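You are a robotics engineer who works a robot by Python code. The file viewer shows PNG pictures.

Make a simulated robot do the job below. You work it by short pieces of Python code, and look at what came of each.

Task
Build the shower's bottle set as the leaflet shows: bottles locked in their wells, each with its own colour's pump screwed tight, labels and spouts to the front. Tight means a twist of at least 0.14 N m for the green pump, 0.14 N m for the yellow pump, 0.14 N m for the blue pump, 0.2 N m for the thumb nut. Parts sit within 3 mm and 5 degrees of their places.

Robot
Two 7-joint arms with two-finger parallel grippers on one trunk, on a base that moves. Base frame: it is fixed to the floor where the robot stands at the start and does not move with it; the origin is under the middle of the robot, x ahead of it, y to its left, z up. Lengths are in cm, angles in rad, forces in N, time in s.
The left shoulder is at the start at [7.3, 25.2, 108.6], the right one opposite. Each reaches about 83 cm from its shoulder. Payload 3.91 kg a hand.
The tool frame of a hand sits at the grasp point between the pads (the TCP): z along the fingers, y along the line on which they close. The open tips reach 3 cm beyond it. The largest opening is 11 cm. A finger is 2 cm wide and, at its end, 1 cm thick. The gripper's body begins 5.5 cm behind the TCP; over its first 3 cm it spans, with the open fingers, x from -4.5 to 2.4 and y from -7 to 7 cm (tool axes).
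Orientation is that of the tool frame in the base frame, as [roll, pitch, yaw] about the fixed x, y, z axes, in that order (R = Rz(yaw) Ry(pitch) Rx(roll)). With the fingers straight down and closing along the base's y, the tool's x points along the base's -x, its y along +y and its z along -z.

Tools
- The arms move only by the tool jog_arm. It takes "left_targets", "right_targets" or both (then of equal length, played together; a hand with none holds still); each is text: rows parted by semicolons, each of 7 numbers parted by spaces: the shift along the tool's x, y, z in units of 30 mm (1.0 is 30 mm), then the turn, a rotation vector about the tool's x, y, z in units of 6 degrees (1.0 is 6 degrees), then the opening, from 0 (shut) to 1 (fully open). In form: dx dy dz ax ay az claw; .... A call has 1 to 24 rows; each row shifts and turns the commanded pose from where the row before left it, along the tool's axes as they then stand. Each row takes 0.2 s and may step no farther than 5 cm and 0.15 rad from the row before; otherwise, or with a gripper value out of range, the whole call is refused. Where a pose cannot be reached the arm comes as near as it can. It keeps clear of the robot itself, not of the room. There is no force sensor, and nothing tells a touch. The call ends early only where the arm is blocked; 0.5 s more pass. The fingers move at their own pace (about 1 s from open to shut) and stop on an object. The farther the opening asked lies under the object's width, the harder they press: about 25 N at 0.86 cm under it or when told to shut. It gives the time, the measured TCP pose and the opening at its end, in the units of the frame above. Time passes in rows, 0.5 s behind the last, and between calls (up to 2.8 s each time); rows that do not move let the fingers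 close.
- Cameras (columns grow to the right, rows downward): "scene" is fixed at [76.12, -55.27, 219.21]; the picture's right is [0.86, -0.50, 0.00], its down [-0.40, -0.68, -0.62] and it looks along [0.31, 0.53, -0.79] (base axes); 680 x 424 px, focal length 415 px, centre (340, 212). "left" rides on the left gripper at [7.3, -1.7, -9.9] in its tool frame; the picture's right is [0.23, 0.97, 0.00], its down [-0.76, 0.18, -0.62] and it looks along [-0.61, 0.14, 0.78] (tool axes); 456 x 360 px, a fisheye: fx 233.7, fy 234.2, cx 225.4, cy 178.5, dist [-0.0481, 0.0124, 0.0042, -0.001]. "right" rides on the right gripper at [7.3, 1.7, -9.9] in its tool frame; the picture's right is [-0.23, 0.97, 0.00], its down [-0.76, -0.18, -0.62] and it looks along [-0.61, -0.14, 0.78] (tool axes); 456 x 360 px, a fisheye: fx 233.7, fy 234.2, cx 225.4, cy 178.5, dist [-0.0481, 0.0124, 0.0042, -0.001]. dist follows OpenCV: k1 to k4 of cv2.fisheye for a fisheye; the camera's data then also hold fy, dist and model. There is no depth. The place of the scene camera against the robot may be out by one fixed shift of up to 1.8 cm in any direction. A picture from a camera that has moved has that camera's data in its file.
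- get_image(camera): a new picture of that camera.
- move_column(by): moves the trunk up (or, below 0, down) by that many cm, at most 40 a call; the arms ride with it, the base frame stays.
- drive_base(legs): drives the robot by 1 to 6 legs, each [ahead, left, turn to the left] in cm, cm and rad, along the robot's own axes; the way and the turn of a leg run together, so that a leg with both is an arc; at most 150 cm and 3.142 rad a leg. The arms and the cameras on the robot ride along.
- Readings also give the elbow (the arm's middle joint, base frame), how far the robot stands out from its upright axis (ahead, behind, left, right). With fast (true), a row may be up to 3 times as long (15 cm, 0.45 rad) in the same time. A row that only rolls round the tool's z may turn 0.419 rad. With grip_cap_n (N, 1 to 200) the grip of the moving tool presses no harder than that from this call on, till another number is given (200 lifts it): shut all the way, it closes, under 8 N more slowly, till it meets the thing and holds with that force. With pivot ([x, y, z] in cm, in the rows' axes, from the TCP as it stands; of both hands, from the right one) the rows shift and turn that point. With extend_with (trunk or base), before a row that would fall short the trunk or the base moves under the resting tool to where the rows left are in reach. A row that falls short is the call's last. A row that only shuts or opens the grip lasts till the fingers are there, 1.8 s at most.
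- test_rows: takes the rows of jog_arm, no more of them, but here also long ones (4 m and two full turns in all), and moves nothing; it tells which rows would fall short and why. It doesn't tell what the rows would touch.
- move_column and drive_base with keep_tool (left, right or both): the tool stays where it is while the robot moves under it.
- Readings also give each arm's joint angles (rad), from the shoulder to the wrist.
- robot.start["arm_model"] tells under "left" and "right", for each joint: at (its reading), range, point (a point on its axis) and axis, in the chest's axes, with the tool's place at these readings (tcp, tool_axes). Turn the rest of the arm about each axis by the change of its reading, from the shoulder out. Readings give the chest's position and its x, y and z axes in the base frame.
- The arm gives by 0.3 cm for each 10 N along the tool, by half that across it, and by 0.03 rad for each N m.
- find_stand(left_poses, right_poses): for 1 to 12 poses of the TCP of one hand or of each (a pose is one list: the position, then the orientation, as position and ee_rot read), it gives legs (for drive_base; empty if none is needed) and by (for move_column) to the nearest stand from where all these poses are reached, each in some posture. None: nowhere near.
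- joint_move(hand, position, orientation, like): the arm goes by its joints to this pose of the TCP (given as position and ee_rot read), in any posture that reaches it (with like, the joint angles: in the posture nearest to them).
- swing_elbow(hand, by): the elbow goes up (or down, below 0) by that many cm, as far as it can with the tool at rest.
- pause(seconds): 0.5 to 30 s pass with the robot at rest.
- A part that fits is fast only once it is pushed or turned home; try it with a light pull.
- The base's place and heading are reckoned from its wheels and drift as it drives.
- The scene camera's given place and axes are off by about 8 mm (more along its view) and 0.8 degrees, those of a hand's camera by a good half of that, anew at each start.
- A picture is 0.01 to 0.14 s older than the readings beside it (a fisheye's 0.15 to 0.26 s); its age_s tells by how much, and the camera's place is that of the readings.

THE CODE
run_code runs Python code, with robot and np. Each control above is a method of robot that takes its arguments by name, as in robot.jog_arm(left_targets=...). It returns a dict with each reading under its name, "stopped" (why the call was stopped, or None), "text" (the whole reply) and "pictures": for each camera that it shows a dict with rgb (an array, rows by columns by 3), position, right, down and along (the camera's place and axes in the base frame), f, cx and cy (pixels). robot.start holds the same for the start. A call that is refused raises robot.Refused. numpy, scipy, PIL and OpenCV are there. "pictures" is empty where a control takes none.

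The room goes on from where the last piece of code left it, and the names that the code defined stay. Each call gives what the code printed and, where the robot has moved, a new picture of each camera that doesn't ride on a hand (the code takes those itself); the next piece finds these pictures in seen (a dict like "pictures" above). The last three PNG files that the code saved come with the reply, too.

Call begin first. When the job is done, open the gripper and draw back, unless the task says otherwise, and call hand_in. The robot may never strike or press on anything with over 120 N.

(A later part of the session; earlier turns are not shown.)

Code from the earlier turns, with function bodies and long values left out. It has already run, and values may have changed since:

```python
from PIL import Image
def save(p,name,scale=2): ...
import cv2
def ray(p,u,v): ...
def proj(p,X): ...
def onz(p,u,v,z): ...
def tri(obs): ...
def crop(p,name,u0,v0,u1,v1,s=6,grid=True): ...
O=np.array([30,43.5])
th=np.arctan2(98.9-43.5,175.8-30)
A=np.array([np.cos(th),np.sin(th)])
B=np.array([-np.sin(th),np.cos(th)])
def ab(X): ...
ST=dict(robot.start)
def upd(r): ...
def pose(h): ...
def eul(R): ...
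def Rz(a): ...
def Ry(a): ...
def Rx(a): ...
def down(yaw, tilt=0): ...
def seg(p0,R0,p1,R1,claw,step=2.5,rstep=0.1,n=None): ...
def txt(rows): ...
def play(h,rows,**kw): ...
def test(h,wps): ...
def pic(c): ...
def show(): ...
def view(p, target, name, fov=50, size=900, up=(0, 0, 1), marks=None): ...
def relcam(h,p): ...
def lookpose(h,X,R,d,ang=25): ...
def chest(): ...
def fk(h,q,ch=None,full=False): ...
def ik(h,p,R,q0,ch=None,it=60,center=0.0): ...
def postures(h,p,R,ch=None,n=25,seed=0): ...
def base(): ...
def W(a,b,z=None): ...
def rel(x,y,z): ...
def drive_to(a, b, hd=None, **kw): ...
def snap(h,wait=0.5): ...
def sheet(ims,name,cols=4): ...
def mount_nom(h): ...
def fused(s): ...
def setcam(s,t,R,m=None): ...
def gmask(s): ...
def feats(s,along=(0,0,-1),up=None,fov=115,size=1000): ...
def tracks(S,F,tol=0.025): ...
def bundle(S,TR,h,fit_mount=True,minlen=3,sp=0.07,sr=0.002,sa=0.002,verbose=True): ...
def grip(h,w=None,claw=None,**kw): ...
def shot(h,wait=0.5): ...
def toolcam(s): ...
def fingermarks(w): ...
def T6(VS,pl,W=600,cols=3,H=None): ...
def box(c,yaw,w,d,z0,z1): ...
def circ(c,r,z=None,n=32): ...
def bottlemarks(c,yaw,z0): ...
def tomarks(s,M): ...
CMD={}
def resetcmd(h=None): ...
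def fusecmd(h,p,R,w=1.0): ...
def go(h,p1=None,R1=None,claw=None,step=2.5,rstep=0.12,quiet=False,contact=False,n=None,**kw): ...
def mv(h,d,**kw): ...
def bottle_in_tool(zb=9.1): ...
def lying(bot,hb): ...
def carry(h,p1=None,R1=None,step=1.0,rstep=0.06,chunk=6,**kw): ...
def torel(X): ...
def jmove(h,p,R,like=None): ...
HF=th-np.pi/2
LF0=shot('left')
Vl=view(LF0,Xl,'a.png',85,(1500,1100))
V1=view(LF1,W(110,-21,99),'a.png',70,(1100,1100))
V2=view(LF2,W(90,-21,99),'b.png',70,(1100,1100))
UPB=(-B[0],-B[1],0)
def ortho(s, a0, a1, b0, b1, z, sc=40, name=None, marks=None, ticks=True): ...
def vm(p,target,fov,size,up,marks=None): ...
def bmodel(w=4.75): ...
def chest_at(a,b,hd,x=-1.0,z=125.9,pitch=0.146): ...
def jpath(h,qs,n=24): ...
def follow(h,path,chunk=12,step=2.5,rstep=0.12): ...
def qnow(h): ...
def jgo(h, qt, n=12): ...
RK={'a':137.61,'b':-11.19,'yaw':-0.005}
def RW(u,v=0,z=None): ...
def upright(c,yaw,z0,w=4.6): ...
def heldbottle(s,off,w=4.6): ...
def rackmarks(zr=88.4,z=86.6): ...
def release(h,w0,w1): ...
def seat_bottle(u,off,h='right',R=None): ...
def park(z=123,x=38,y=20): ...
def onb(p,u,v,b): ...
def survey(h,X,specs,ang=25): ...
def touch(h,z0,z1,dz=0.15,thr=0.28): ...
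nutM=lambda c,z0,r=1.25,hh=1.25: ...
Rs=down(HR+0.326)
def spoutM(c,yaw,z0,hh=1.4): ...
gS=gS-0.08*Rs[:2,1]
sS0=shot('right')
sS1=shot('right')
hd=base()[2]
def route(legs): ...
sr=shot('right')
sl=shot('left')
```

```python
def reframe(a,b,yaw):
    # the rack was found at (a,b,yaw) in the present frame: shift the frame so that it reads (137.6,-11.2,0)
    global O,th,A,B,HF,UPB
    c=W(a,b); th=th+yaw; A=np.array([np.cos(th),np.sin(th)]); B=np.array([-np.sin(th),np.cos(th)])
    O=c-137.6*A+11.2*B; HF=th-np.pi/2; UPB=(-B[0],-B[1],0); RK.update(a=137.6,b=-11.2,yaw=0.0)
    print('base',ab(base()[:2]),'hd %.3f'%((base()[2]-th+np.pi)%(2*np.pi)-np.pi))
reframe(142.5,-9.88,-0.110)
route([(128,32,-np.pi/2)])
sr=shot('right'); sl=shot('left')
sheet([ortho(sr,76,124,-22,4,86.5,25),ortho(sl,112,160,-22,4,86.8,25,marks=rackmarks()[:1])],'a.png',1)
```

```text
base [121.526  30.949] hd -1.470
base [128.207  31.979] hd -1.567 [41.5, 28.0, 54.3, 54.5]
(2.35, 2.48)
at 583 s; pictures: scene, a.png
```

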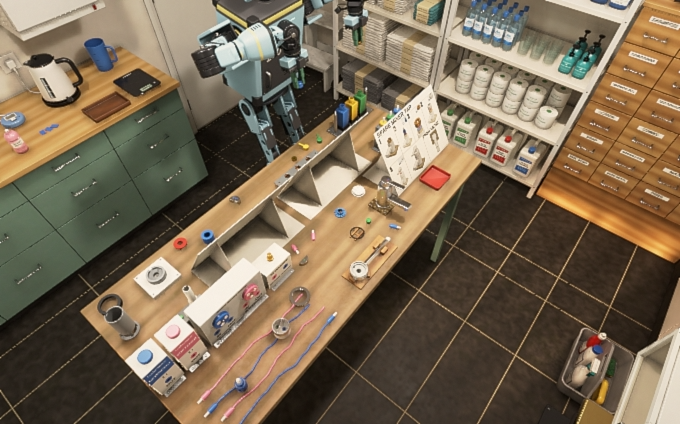

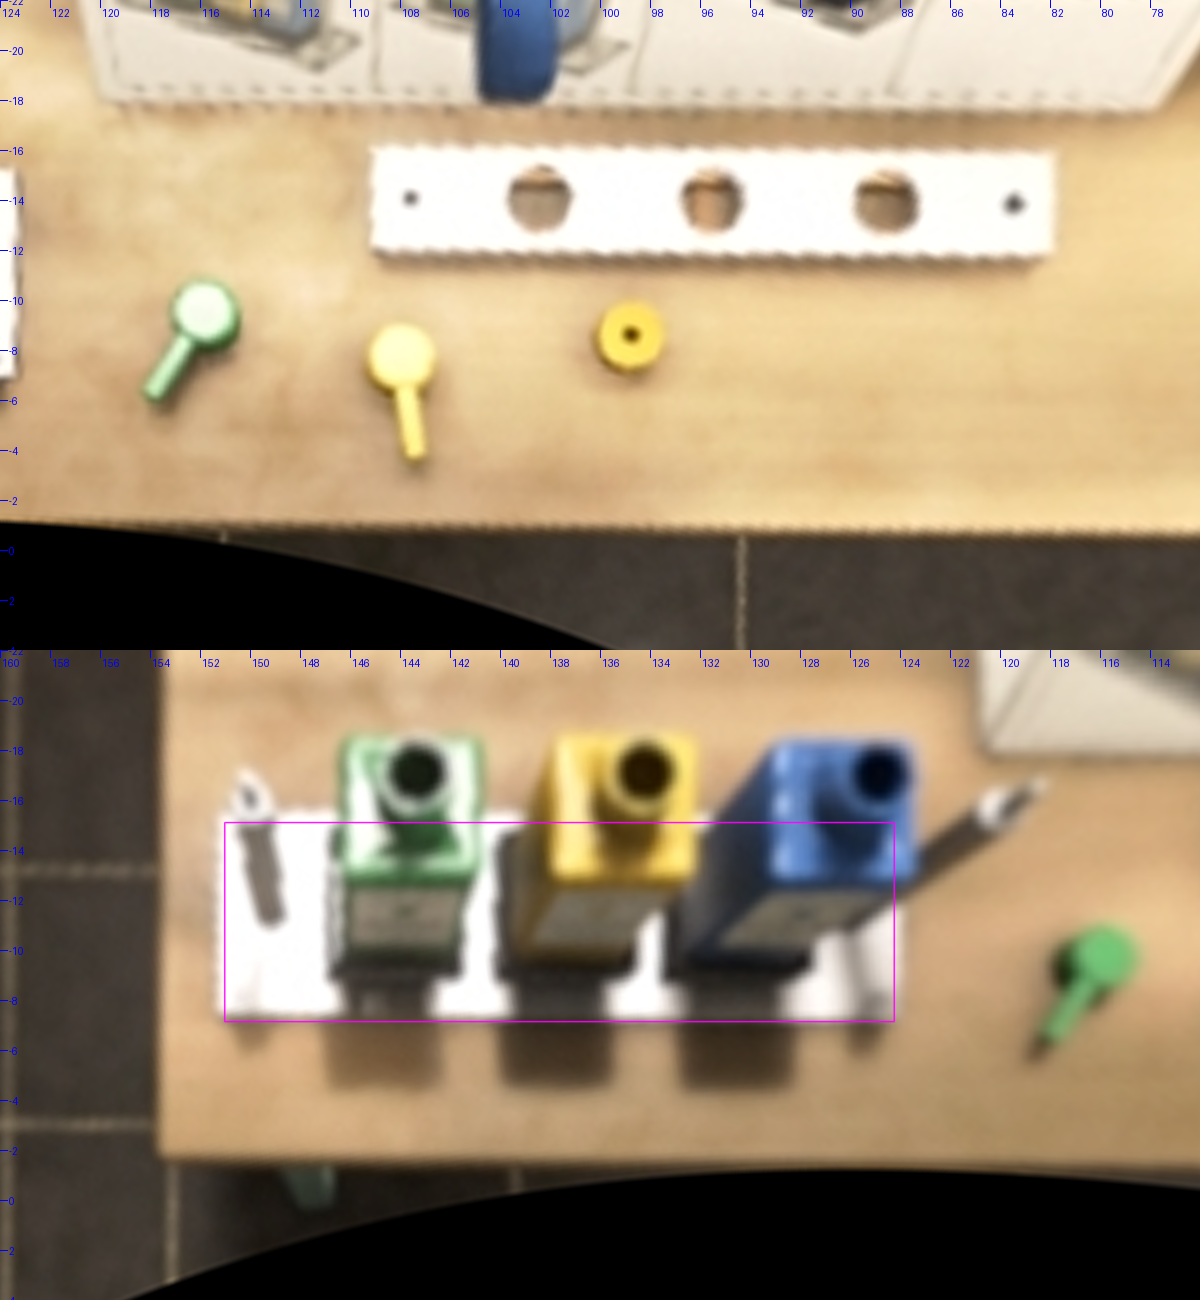

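```python
gS2=W(89,-6.8); Rs=down(HF)
print(test('right',[([*gS2,105],Rs),([*gS2,89.3],Rs)])['text'])
carry('right',[*gS2,105],Rs,step=1.5,rstep=0.1)
carry('right',[*gS2,90.2],Rs,step=1.0)
s=shot('right'); im1=vm(s,[*gS2,87],75,700,-s['Rt'][:,0])
go('right',[*gS2,89.2],Rs,step=0.25,contact=True)
release('right',2.5,4.6)
go('right',[*gS2,97],Rs,step=1.2)
s=shot('right'); sheet([im1,vm(s,[*gS2,87],75,700,-s['Rt'][:,0])],'a.png',2)
```

```text
every row is in reach
right at [118.6   77.03 105.03] err [0.04 0.06 0.03] rot [-0.004 -0.001 -0.006] w 2.48
right at [118.57  77.04  90.21] err [0.01 0.07 0.01] rot [ 0.    -0.001  0.   ] w 2.48
right at [118.58  77.06  89.3 ] err [0.02 0.09 0.1 ] rot [ 0.    -0.001  0.   ] w 2.48
right at [118.41  77.03  96.94] err [-0.15  0.06 -0.06] rot [ 0.001  0.001 -0.001] w 4.62
at 598 s; pictures: scene, a.png
```

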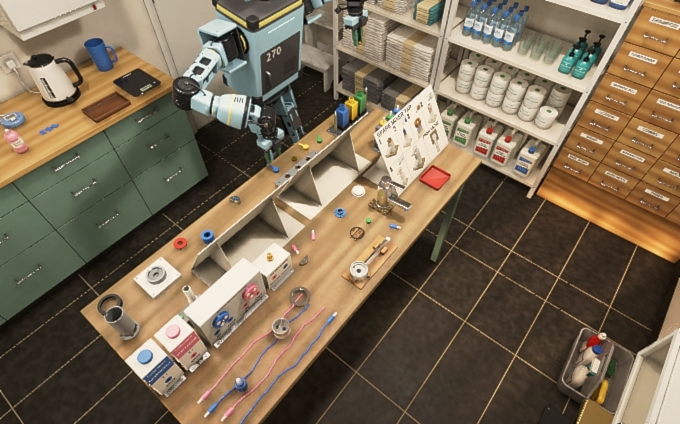

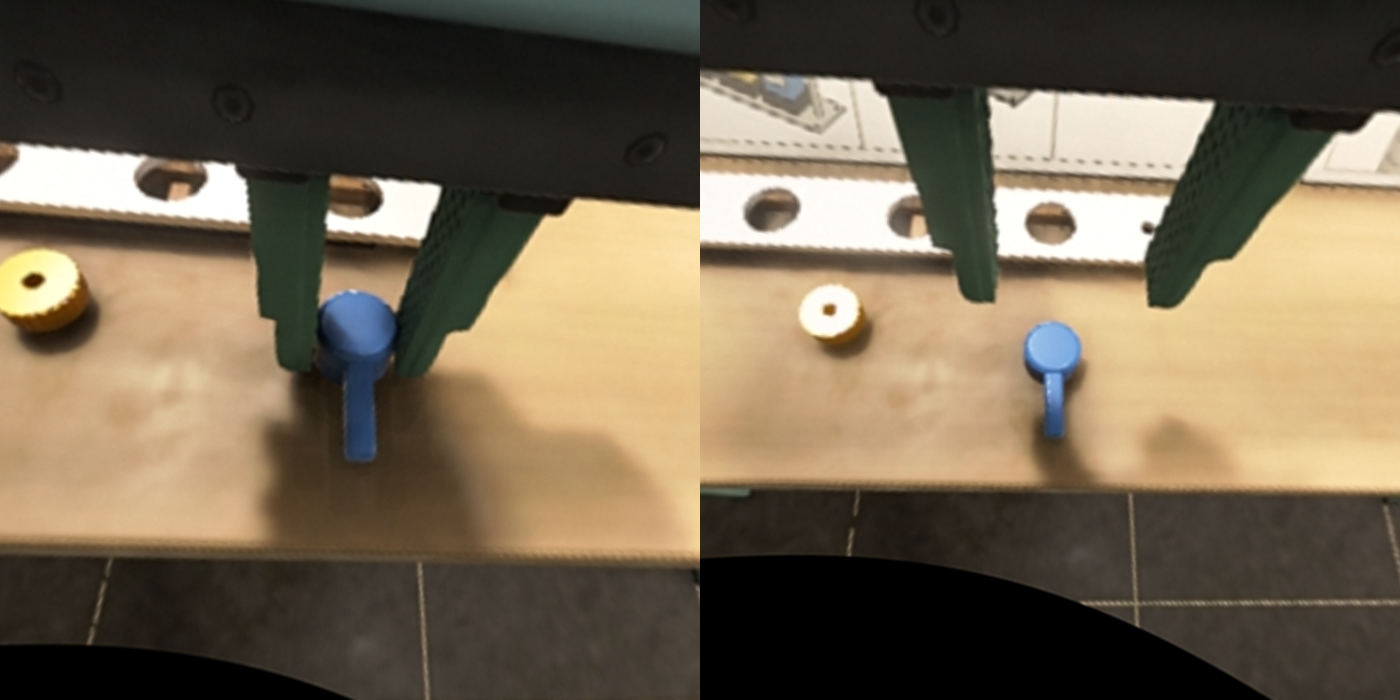

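```python
go('right',W(92,-6,103),claw=1)
PL=[]
for p,R in [(W(96,-6,96),down(HF,0.35)),(W(95,-10,101),down(HF,-0.3)),(W(97,-12,101),down(HF+1.57,-0.25)),(W(94,-12,101),down(HF-1.57,-0.25))]:
    t=test('right',[(p,R)])['text']
    if 'every' not in t: print(t); continue
    go('right',p,R,rstep=0.14,quiet=True); PL.append(shot('right'))
sheet([ortho(s,80,111,-19,-9,87.5,50) for s in PL[1:]],'a.png',1)
Vp=view(PL[0],W(96,-14,87.5),'b.png',85,(1500,600))
```

```text
right at [121.23  78.52 102.95] err [-0.04  0.03 -0.05] rot [-0.002 -0.    -0.001] w 10.94
at 612 s; pictures: scene, a.png, b.png
```

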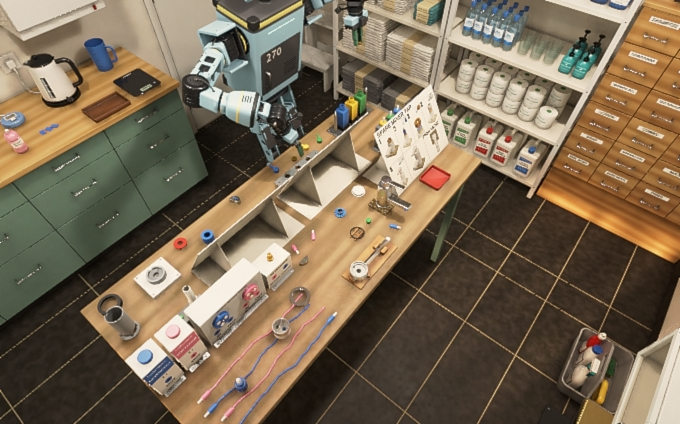

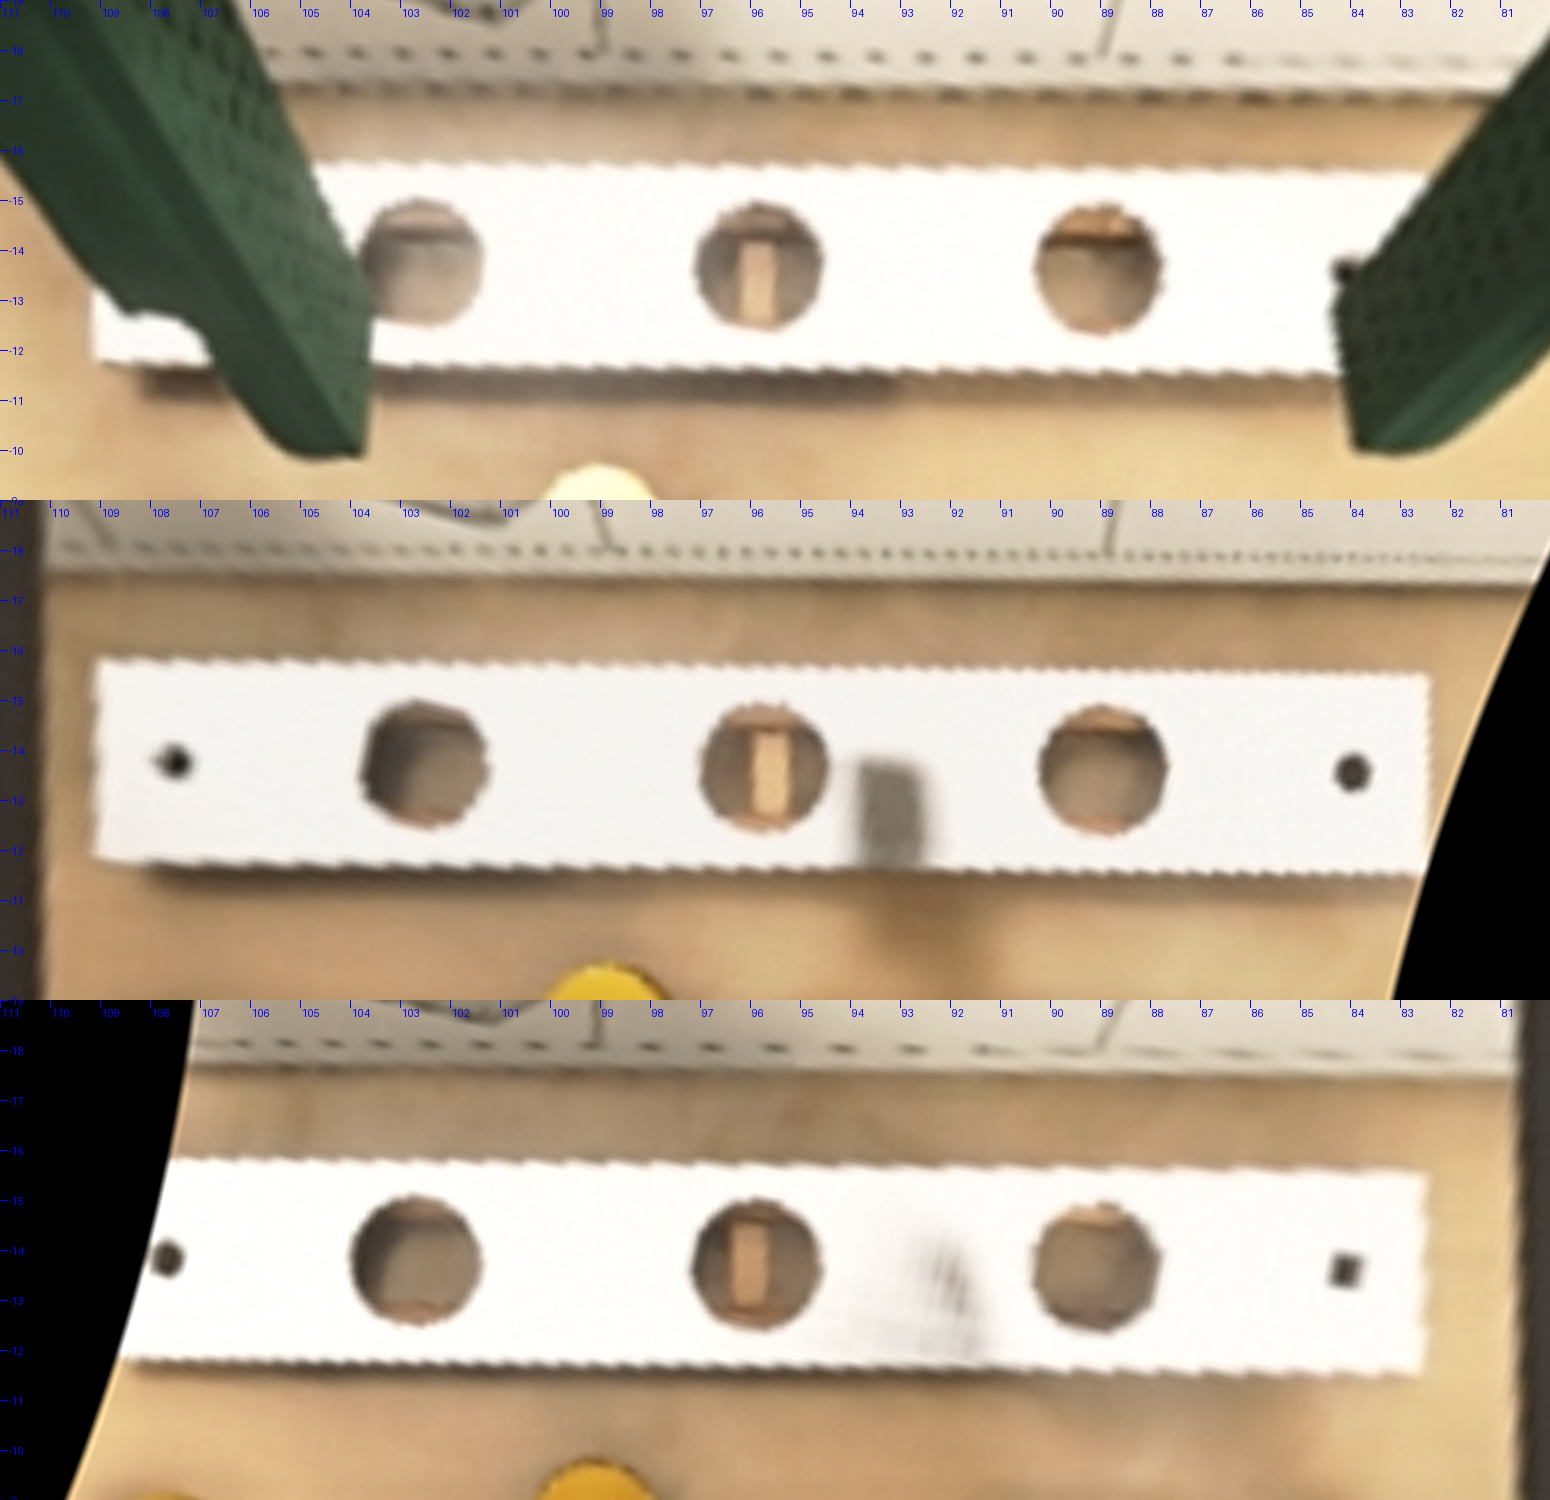

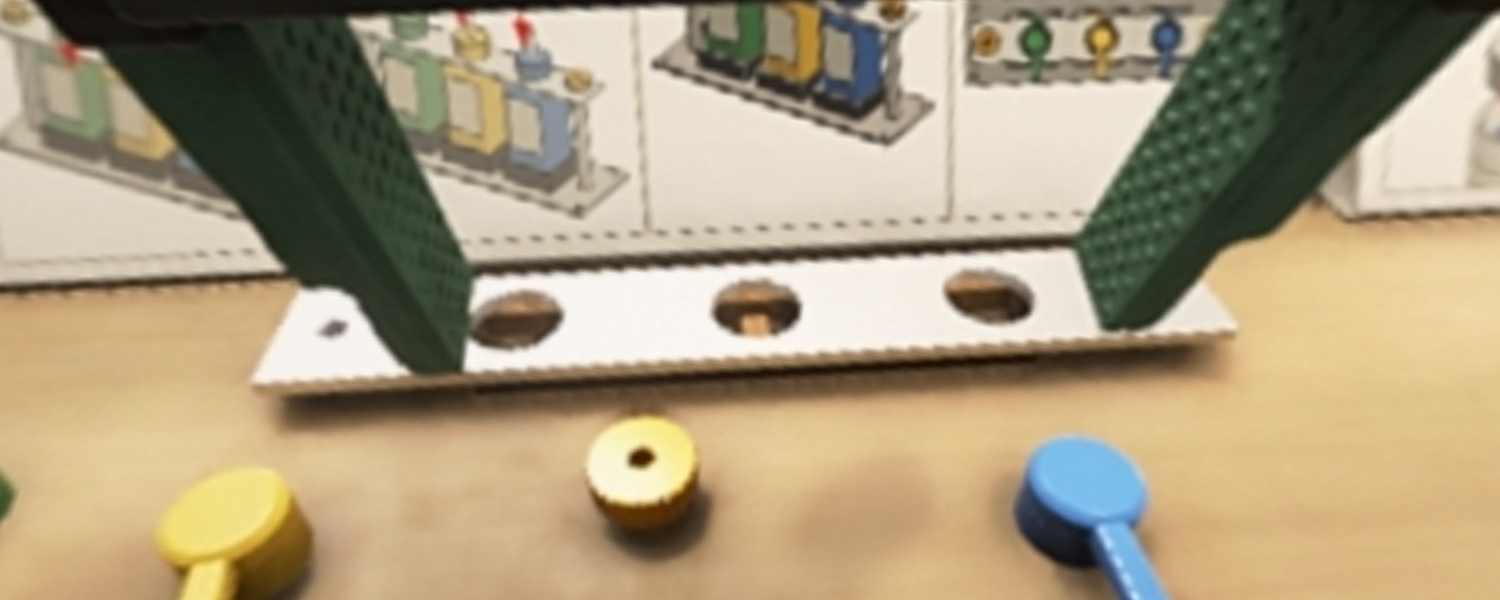

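```python
go('left',W(165,-4,118),down(HF,0.1),step=1.5)
go('right',W(105,-8,112),down(HF-1.57,-0.1))
RS=[]
for p,R in [(W(134,-11,112),down(HF-1.57,-0.25)),(W(137,-6,110),down(HF,-0.05)),(W(141,-11,112),down(HF+1.57,-0.25)),(W(137,-14,112),down(HF+3.1,-0.2))]:
    t=test('right',[(p,R)])['text']
    if 'every' not in t: print(t); continue
    go('right',p,R,rstep=0.14,quiet=True); RS.append(shot('right'))
sheet([ortho(s,122,153,-15,-7.5,99.2,52) for s in RS],'a.png',1)
```

```text
left at [191.52  98.72 118.05] err [0.08 0.01 0.05] rot [-0.004 -0.006  0.004] w 2.35
right at [134.49  80.03 112.09] err [0.14 0.22 0.09] rot [-0.003 -0.002 -0.001] w 10.94
right hand would fall short: row 1 (row 1: the arm would meet the robot's body; short by 1.0 cm and 0.227 rad; no clear posture reaches the last pose from here; it does with the base 10.0 cm ahead and 0.0 to the left; it does with the tool turned by [-0.244, -0.07, 0.07] rad about the base axes; with extend_with the robot looks for a place from which the rows are in reach)
at 629 s; pictures: scene, a.png
```

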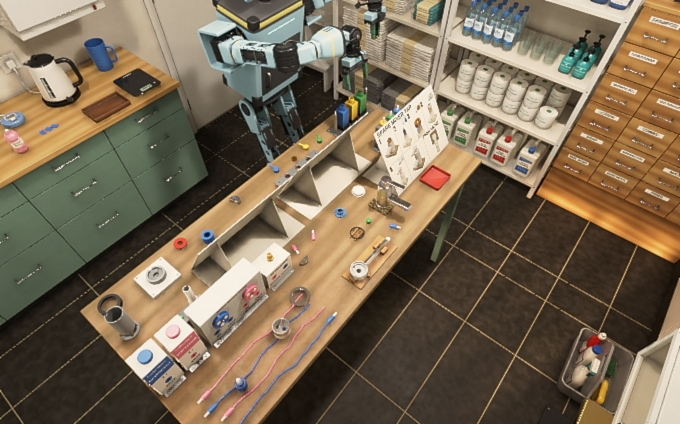

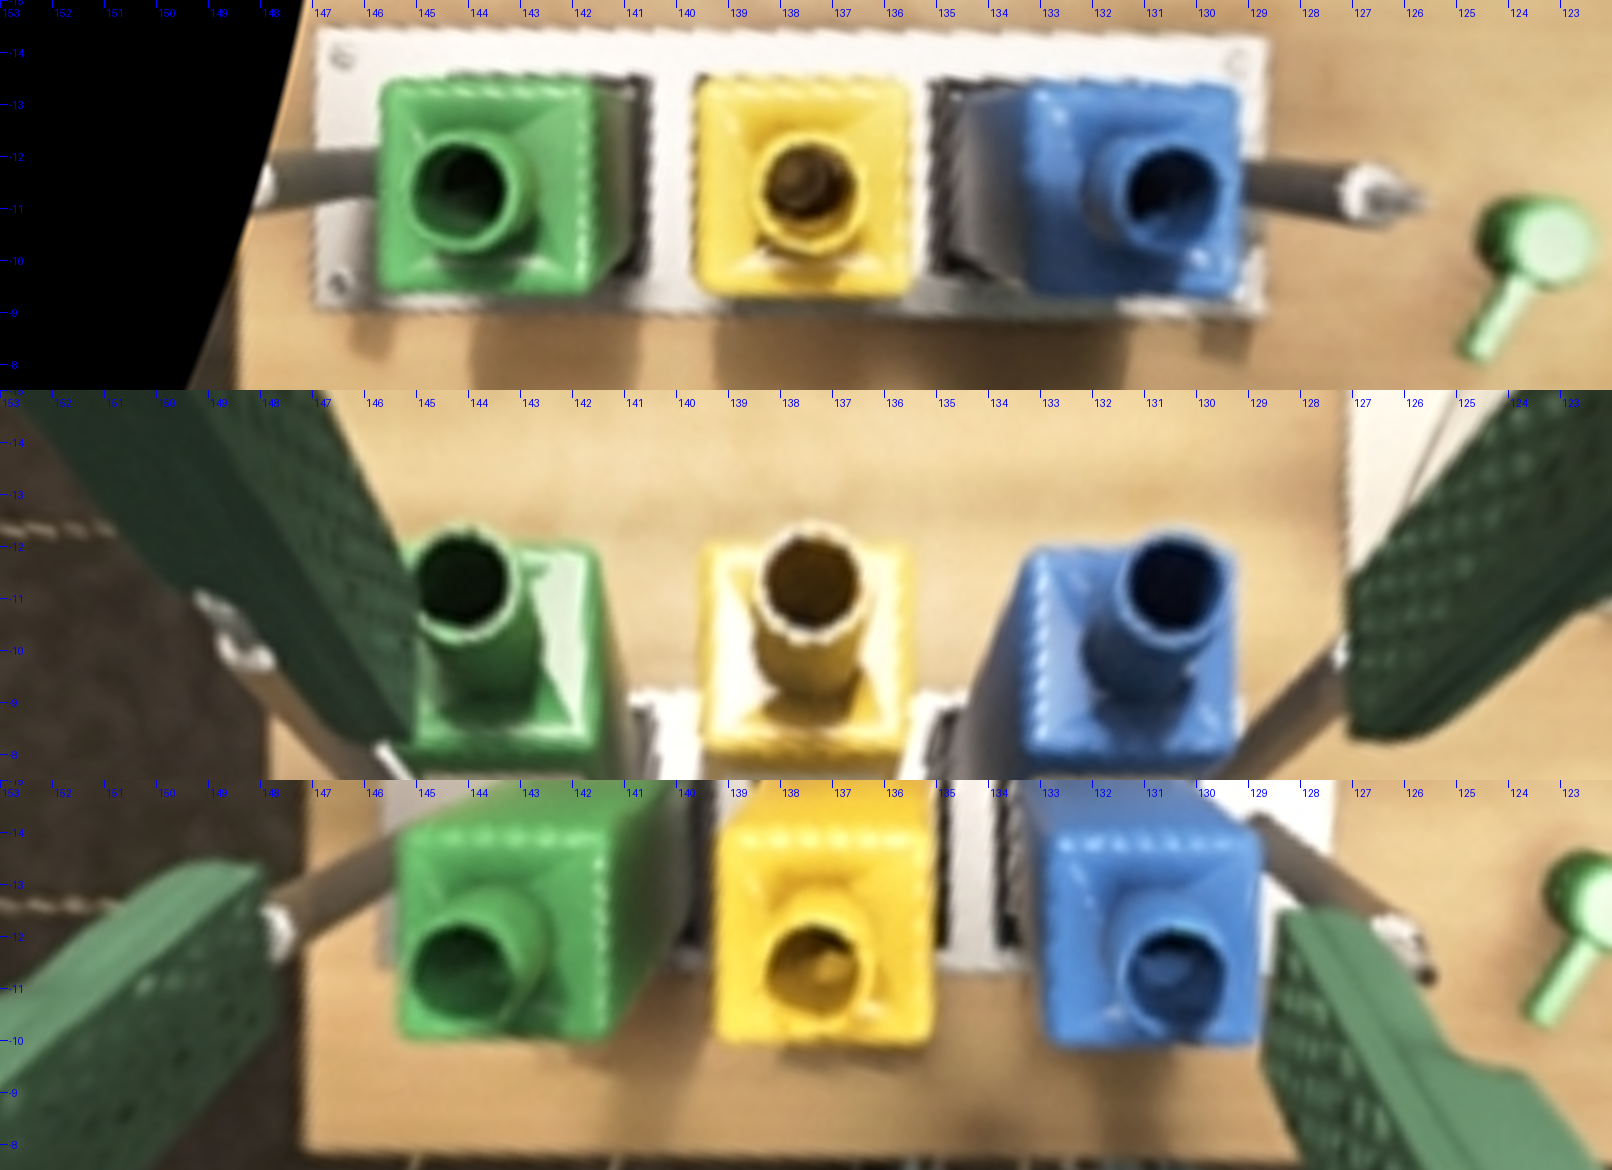

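```python
NECK={'green':(144.13,-11.35),'yellow':(137.40,-11.33),'blue':(130.42,-11.27)}
STV={}
for k,a_,yaws in (('R',125.6,(3.1,1.57,0)),('L',149.1,(0,1.57))):
    STV[k]=[]
    for y in yaws:
        R=down(HF+y,0); p=W(a_,-11.3,106)+R@[0.5,0,0]
        t=test('right',[(p,R)])['text']
        if 'every' not in t: print(k,y,t); continue
        go('right',p,R,rstep=0.14,quiet=True); STV[k].append(shot('right'))
VS=[view(s,W(a_,-11.3,98),None,16,360) for k,a_ in (('R',125.6),('L',149.1)) for s in STV[k]]
sheet([v['rgb'] for v in VS],'a.png',5)
```

```text
L 0 right hand would fall short: row 1 (row 1: the arm would meet the robot's body; short by 4.3 cm and 0.0 rad; no clear posture reaches the last pose from here; it does with the base 7.1 cm ahead and 7.1 to the left; it does with the tool turned by [0.07, -0.262, 0.0] rad about the base axes; with extend_with the robot looks for a place from which the rows are in reach)
L 1.57 right hand would fall short: row 1 (row 1: the arm would meet the robot's body; short by 3.7 cm and 0.244 rad; no clear posture reaches the last pose from here; it does with the base 7.1 cm ahead and 7.1 to the left; it does with the tool turned by [0.07, -0.262, 0.0] rad about the base axes; with extend_with the robot looks for a place from which the rows are in reach)
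at 637 s; pictures: scene, a.png
```

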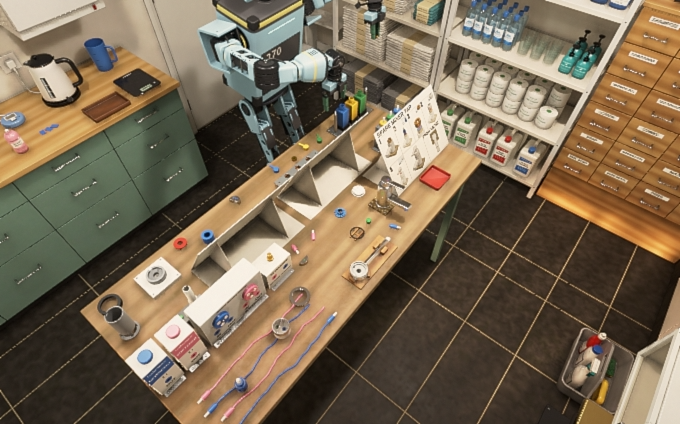

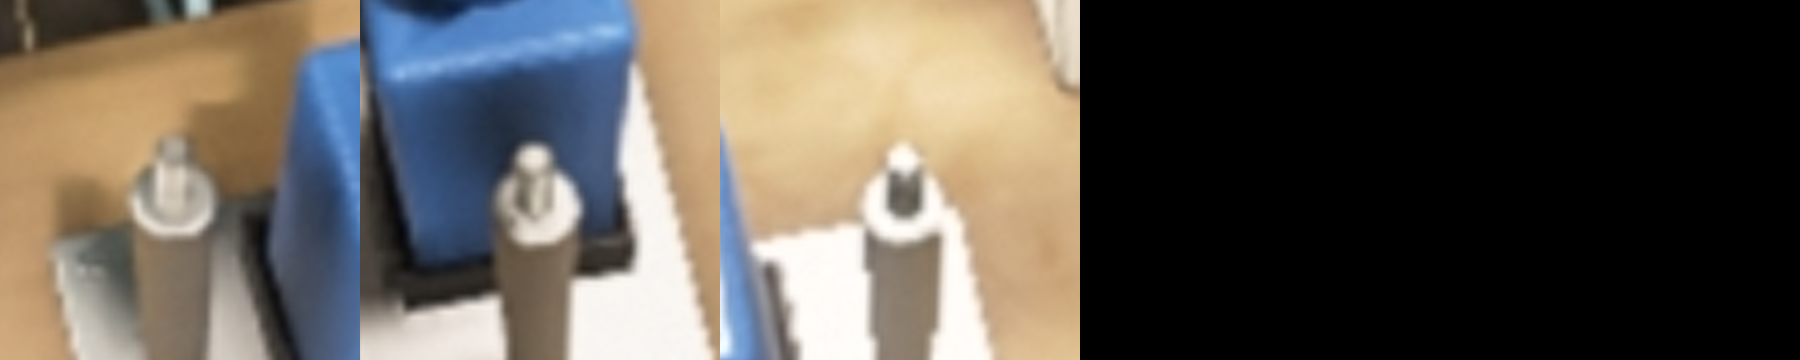

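```python
for k,pl in {'tip':[(174,147),(534,157),(904,157)],'shoulder':[(173,198),(538,206),(904,206)]}.items():
    X,e=T6(VS,pl,360,5); print(k,ab(X),e)
go('right',W(110,-8,108),down(HF+1.57,0),rstep=0.14)
STV['L']=[]
for y in (0,-1.57,-3.1):
    R=down(HF+y,0); p=W(149.1,-11.3,107)+R@[-1.5,0,0]
    t=test('left',[(p,R)])['text']
    if 'every' not in t: print(y,t); continue
    go('left',p,R,rstep=0.12,step=1.5,quiet=True); STV['L'].append(shot('left'))
VS=[view(s,W(149.1,-11.3,98),None,16,360) for s in STV['L']]
sheet([v['rgb'] for v in VS],'a.png',3); print(ST['left_grip_width'])
```

```text
tip [125.546 -11.206  98.986] [array([ 0.8, -0.1]), array([ 0.4, -0.2]), array([0.9, 0.3])]
shoulder [125.53  -11.226  97.169] [array([1.5, 0.8]), array([-1.7,  0.2]), array([ 1.3, -1. ])]
right at [139.16  81.1  107.98] err [-0.04  0.03 -0.02] rot [-0.    -0.002  0.004] w 10.94
2.35
at 651 s; pictures: scene, a.png
```

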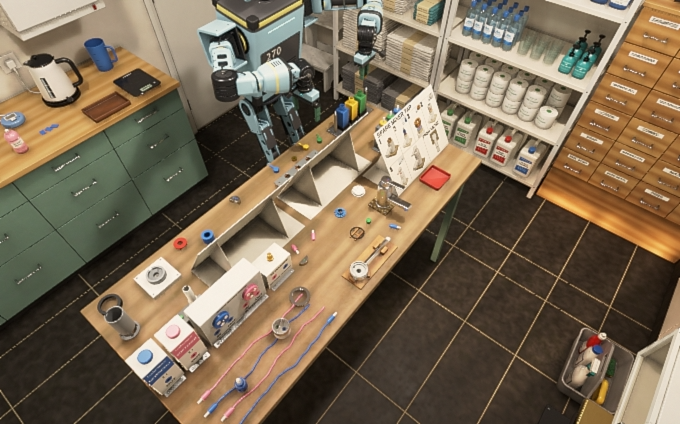

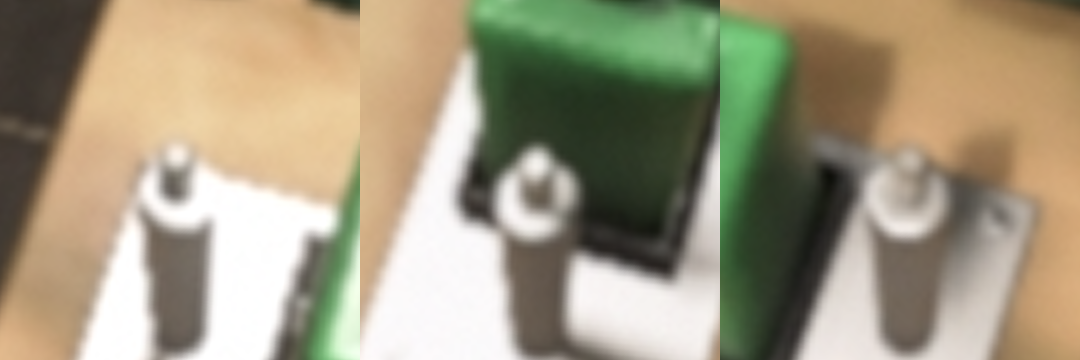

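```python
for k,pl in {'tip':[(177,158),(538,160),(909,162)],'shoulder':[(176,193),(537,199),(907,199)]}.items():
    X,e=T6(VS,pl,360,3); print(k,ab(X),e)
go('left',W(162,-6,112),down(HF-1.0,0),step=1.5)
# the leaflet's plane from the left camera's earlier views
Va=view(LF0,LF0['position']+LF0['along'],None,10,10)
print('leaflet pts',[ (ab(X).round(1),np.abs(e).max()) for X,e in [tri([(V1,545,520),(Vl,492,519)]),tri([(V2,551,519),(Vl,1003,533)]),tri([(V1,527,908),(Vl,461,862)]),tri([(V1,554,178),(Vl,519,224)])]])
```

```text
tip [149.173 -11.305  98.966] [array([-1.7, -1.5]), array([0.2, 2.8]), array([-4.3, -1.4])]
shoulder [149.19  -11.326  97.252] [array([-1. , -0.5]), array([-0.2,  1.2]), array([-2.1, -0.7])]
left at [189.12  96.15 111.78] err [ 0.08  0.13 -0.22] rot [ 0.002  0.005 -0.003] w 2.35
leaflet pts [(array([107.3, -29.3,  98.7]), np.float64(1.5)), (array([ 87.6, -32.3,  98.4]), np.float64(0.0)), (array([106.8, -23.4,  87.3]), np.float64(0.6)), (array([108.3, -36.1, 109.7]), np.float64(2.6))]
at 655 s; pictures: scene
```

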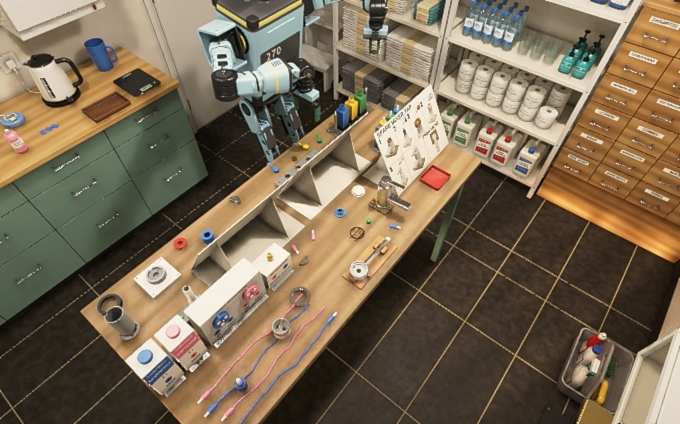

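```python
STUD={'R':(125.54,-11.21),'L':(149.18,-11.31)}
gP=W(95.8,-13.7); yP=th-0.0095; Rp=down(yP)
def plateM(c,yaw,z):
    u=np.array([np.cos(yaw),np.sin(yaw)]); c=np.array(c[:2])
    return box(c,yaw,4.1,26.6,z,z)[:1]+[circ(c+k*u,1.3,z) for k in(-6.8,0,6.8)]+[circ(c+k*u,0.35,z) for k in(-11.8,11.8)]
print(test('right',[([*gP,102],Rp),([*gP,89.7],Rp)])['text'])
go('right',[*gP,103],Rp,claw=5.3/11)
go('right',[*gP,92],Rp,step=1.2)
s=shot('right'); fusecmd('right',s['t'],s['Rt']); print(ab(s['t']))
ortho(s,86,108,-19,-9,87.4,60,'a.png',marks=plateM(gP,yP,87.4)+[m@Rp.T+[*gP,89.7] for m in fingermarks(5.3)]);
```

```text
every row is in reach
right at [126.8   71.8  103.08] err [-0.08 -0.19  0.08] rot [-0.001 -0.002  0.004] w 5.32
right at [127.    72.12  92.15] err [0.12 0.13 0.15] rot [-0.001 -0.002  0.002] w 5.32
[ 95.835 -13.572  92.083]
at 660 s; pictures: scene, a.png
```

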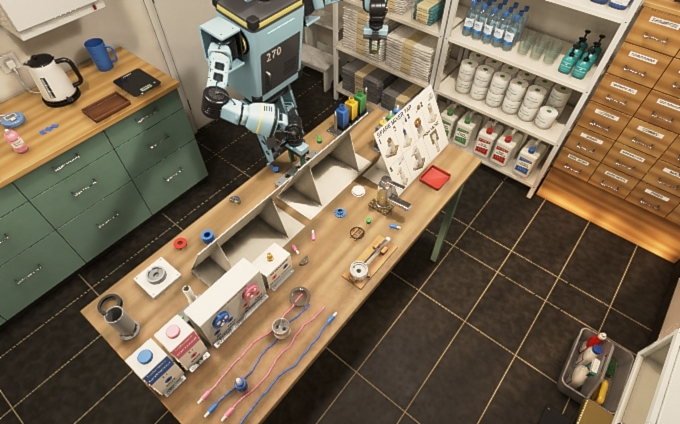

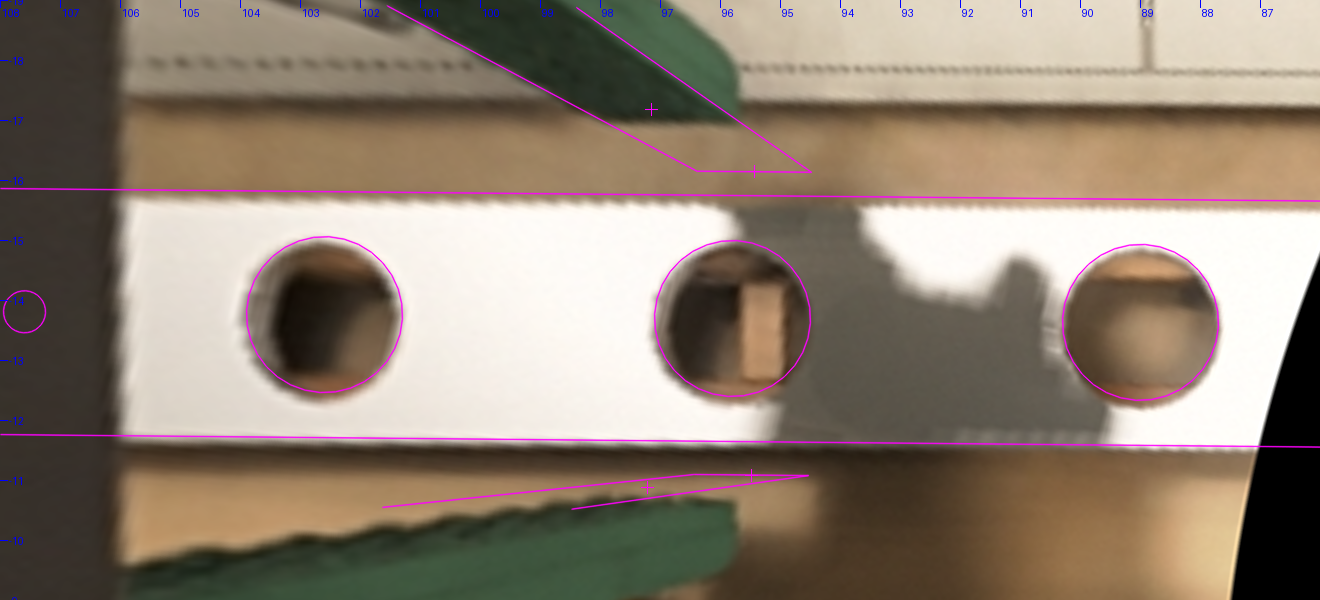

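```python
gP=W(95.82,-13.64)
go('right',[*gP,89.6],Rp,step=0.6)
grip('right',claw=0); sP0=shot('right'); print(ab(sP0['t']))
carry('right',[*gP,91.2],step=0.4); sP1=shot('right')
def toolortho(s,z,x0=-11,x1=9,y0=-3.5,y1=3.5,sc=70,marks=None):
    # picture flattened onto the tool-frame plane z; columns: +x to the right; rows: +y downward
    c=toolcam(s); uu,vv=np.meshgrid(np.arange(int((x1-x0)*sc)),np.arange(int((y1-y0)*sc)))
    X=np.stack([x0+uu/sc,y0+vv/sc,np.full(uu.shape,z)],-1); m=proj(c,X).astype(np.float32)
    im=cv2.remap(s['rgb'],m[...,0],m[...,1],cv2.INTER_CUBIC)
    for Mk in (marks or []):
        Mk=np.atleast_2d(Mk); o=c['position']; Q=o+(Mk-o)*((z-o[2])/(Mk[:,2]-o[2]))[:,None]; uv=np.c_[(Q[:,0]-x0)*sc,(Q[:,1]-y0)*sc]
        if len(uv)==1: cv2.drawMarker(im,(int(round(uv[0,0])),int(round(uv[0,1]))),(255,0,255),cv2.MARKER_CROSS,12,1)
        else: cv2.polylines(im,[np.round(uv*16).astype(np.int32)],False,(255,0,255),1,cv2.LINE_AA,4)
    return im
zP=sP0['t'][2]-87.4; print(zP)
sheet([toolortho(s,zP,marks=plateM([0,0],0,zP)) for s in (sP0,sP1)],'a.png',1)
```

```text
right at [126.9   72.07  89.54] err [ 0.02  0.02 -0.06] rot [-0.001 -0.002  0.002] w 5.32
right width 3.94
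[ 95.81  -13.661  89.568]
right at [126.6   72.12  91.27] err [-0.28  0.07  0.07] rot [-0.001 -0.002  0.002] w 3.94
2.16771952879526
at 665 s; pictures: scene, a.png
```

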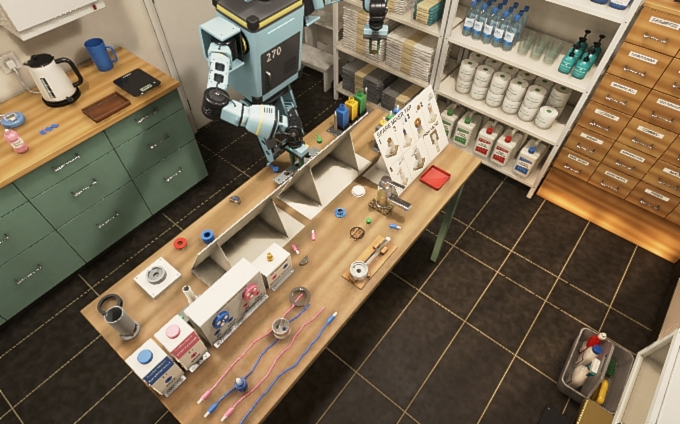

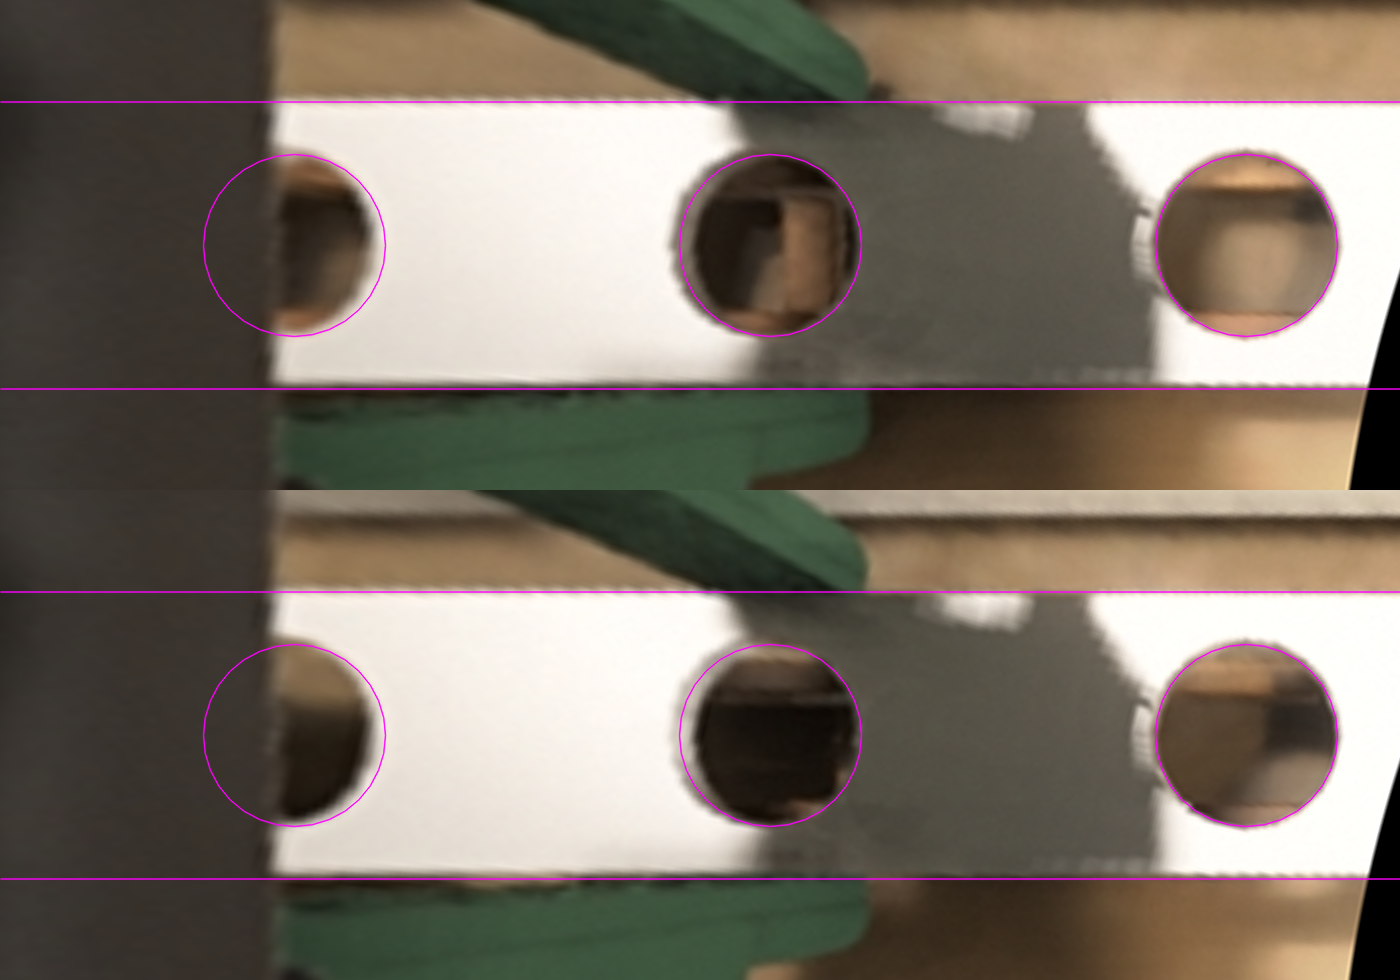

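```python
cP=W(137.36,-11.26); yR=th-0.0042; RpR=down(yR); zb=2.45
print(test('right',[([*gP,104],Rp),([*cP,104],RpR),([*cP,99.6],RpR)])['text'])
ok=carry('right',[*gP,104],step=1.0)
ok=ok and carry('right',[*cP,104],RpR,step=1.2)
ok=ok and carry('right',[*cP,99.55+zb],RpR,step=0.5)
Rl=down(HF-0.1,np.radians(20)); pl=lookpose('left',W(149.2,-11.3,98.5),Rl,22,ang=14); print(ab(pl)); print(test('left',[(pl+np.r_[8*A,4],Rl),(pl,Rl)])['text'])
Rl2=down(HF-1.5,np.radians(30)); pl2=lookpose('left',W(149.2,-11.3,98.5),Rl2,22,ang=14); print(ab(pl2)); print(test('left',[(pl2,Rl2)])['text'])
```

```text
every row is in reach
right at [126.95  72.04 103.95] err [ 0.07 -0.01 -0.05] rot [-0.001 -0.002  0.001] w 3.94
right at [166.44  84.74 103.97] err [-0.06 -0.02 -0.03] rot [-0.002 -0.    -0.001] w 3.94
right at [166.6   84.72 101.96] err [ 0.1  -0.04 -0.04] rot [-0.001 -0.002 -0.001] w 3.94
[149.565  -9.3   109.888]
every row is in reach
[153.175 -11.182 109.363]
every row is in reach
at 680 s; pictures: scene
```

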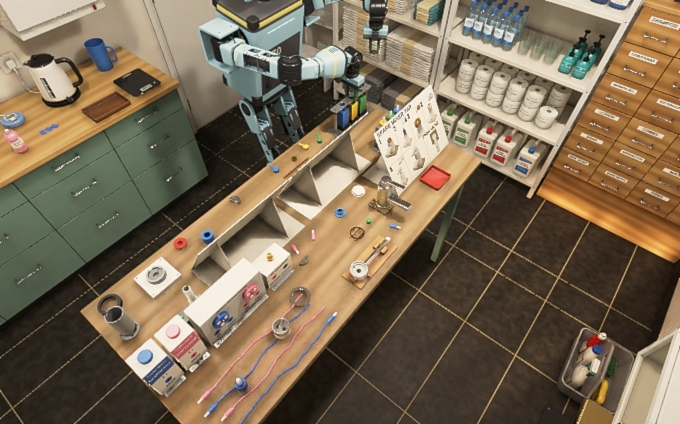

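```python
Rl2=down(HF-1.57,np.radians(42)); pl2=lookpose('left',W(149.2,-11.3,98.5),Rl2,21,ang=14); print(ab(pl2)); t=test('left',[(pl2,Rl2)])['text']; print(t)
if 'every' in t: go('left',pl2,Rl2,step=1.5)
def platecheck(name):
    sl=shot('left'); sr=shot('right'); print(ab(sr['t']))
    zt=sr['t'][2]-99.2
    Mw=tomarks(sr,plateM([0,0],0,2.05))
    Ms=[np.array([W(*STUD['L'],97.2),W(*STUD['L'],98.98)]),circ(W(*STUD['L']),0.65,97.2)]
    i1=toolortho(sr,2.05,marks=plateM([0,0],0,2.05)[1:])
    i2=np.concatenate([vm(sl,W(149.2,-11.3,98.5),22,700,(0,0,1),Mw+Ms),vm(sl,W(149.2,-11.3,98.5),22,700,(0,0,1))],1)
    Image.fromarray(np.concatenate([i1,i2],0)).save(name); return sl,sr
sl,sr=platecheck('a.png')
```

```text
[154.518 -11.529 107.742]
every row is in reach
left at [183.17  88.58 107.88] err [-0.01 -0.22  0.14] rot [ 0.004  0.002 -0.   ] w 2.35
[137.363 -11.331 101.878]
at 683 s; pictures: scene, a.png
```

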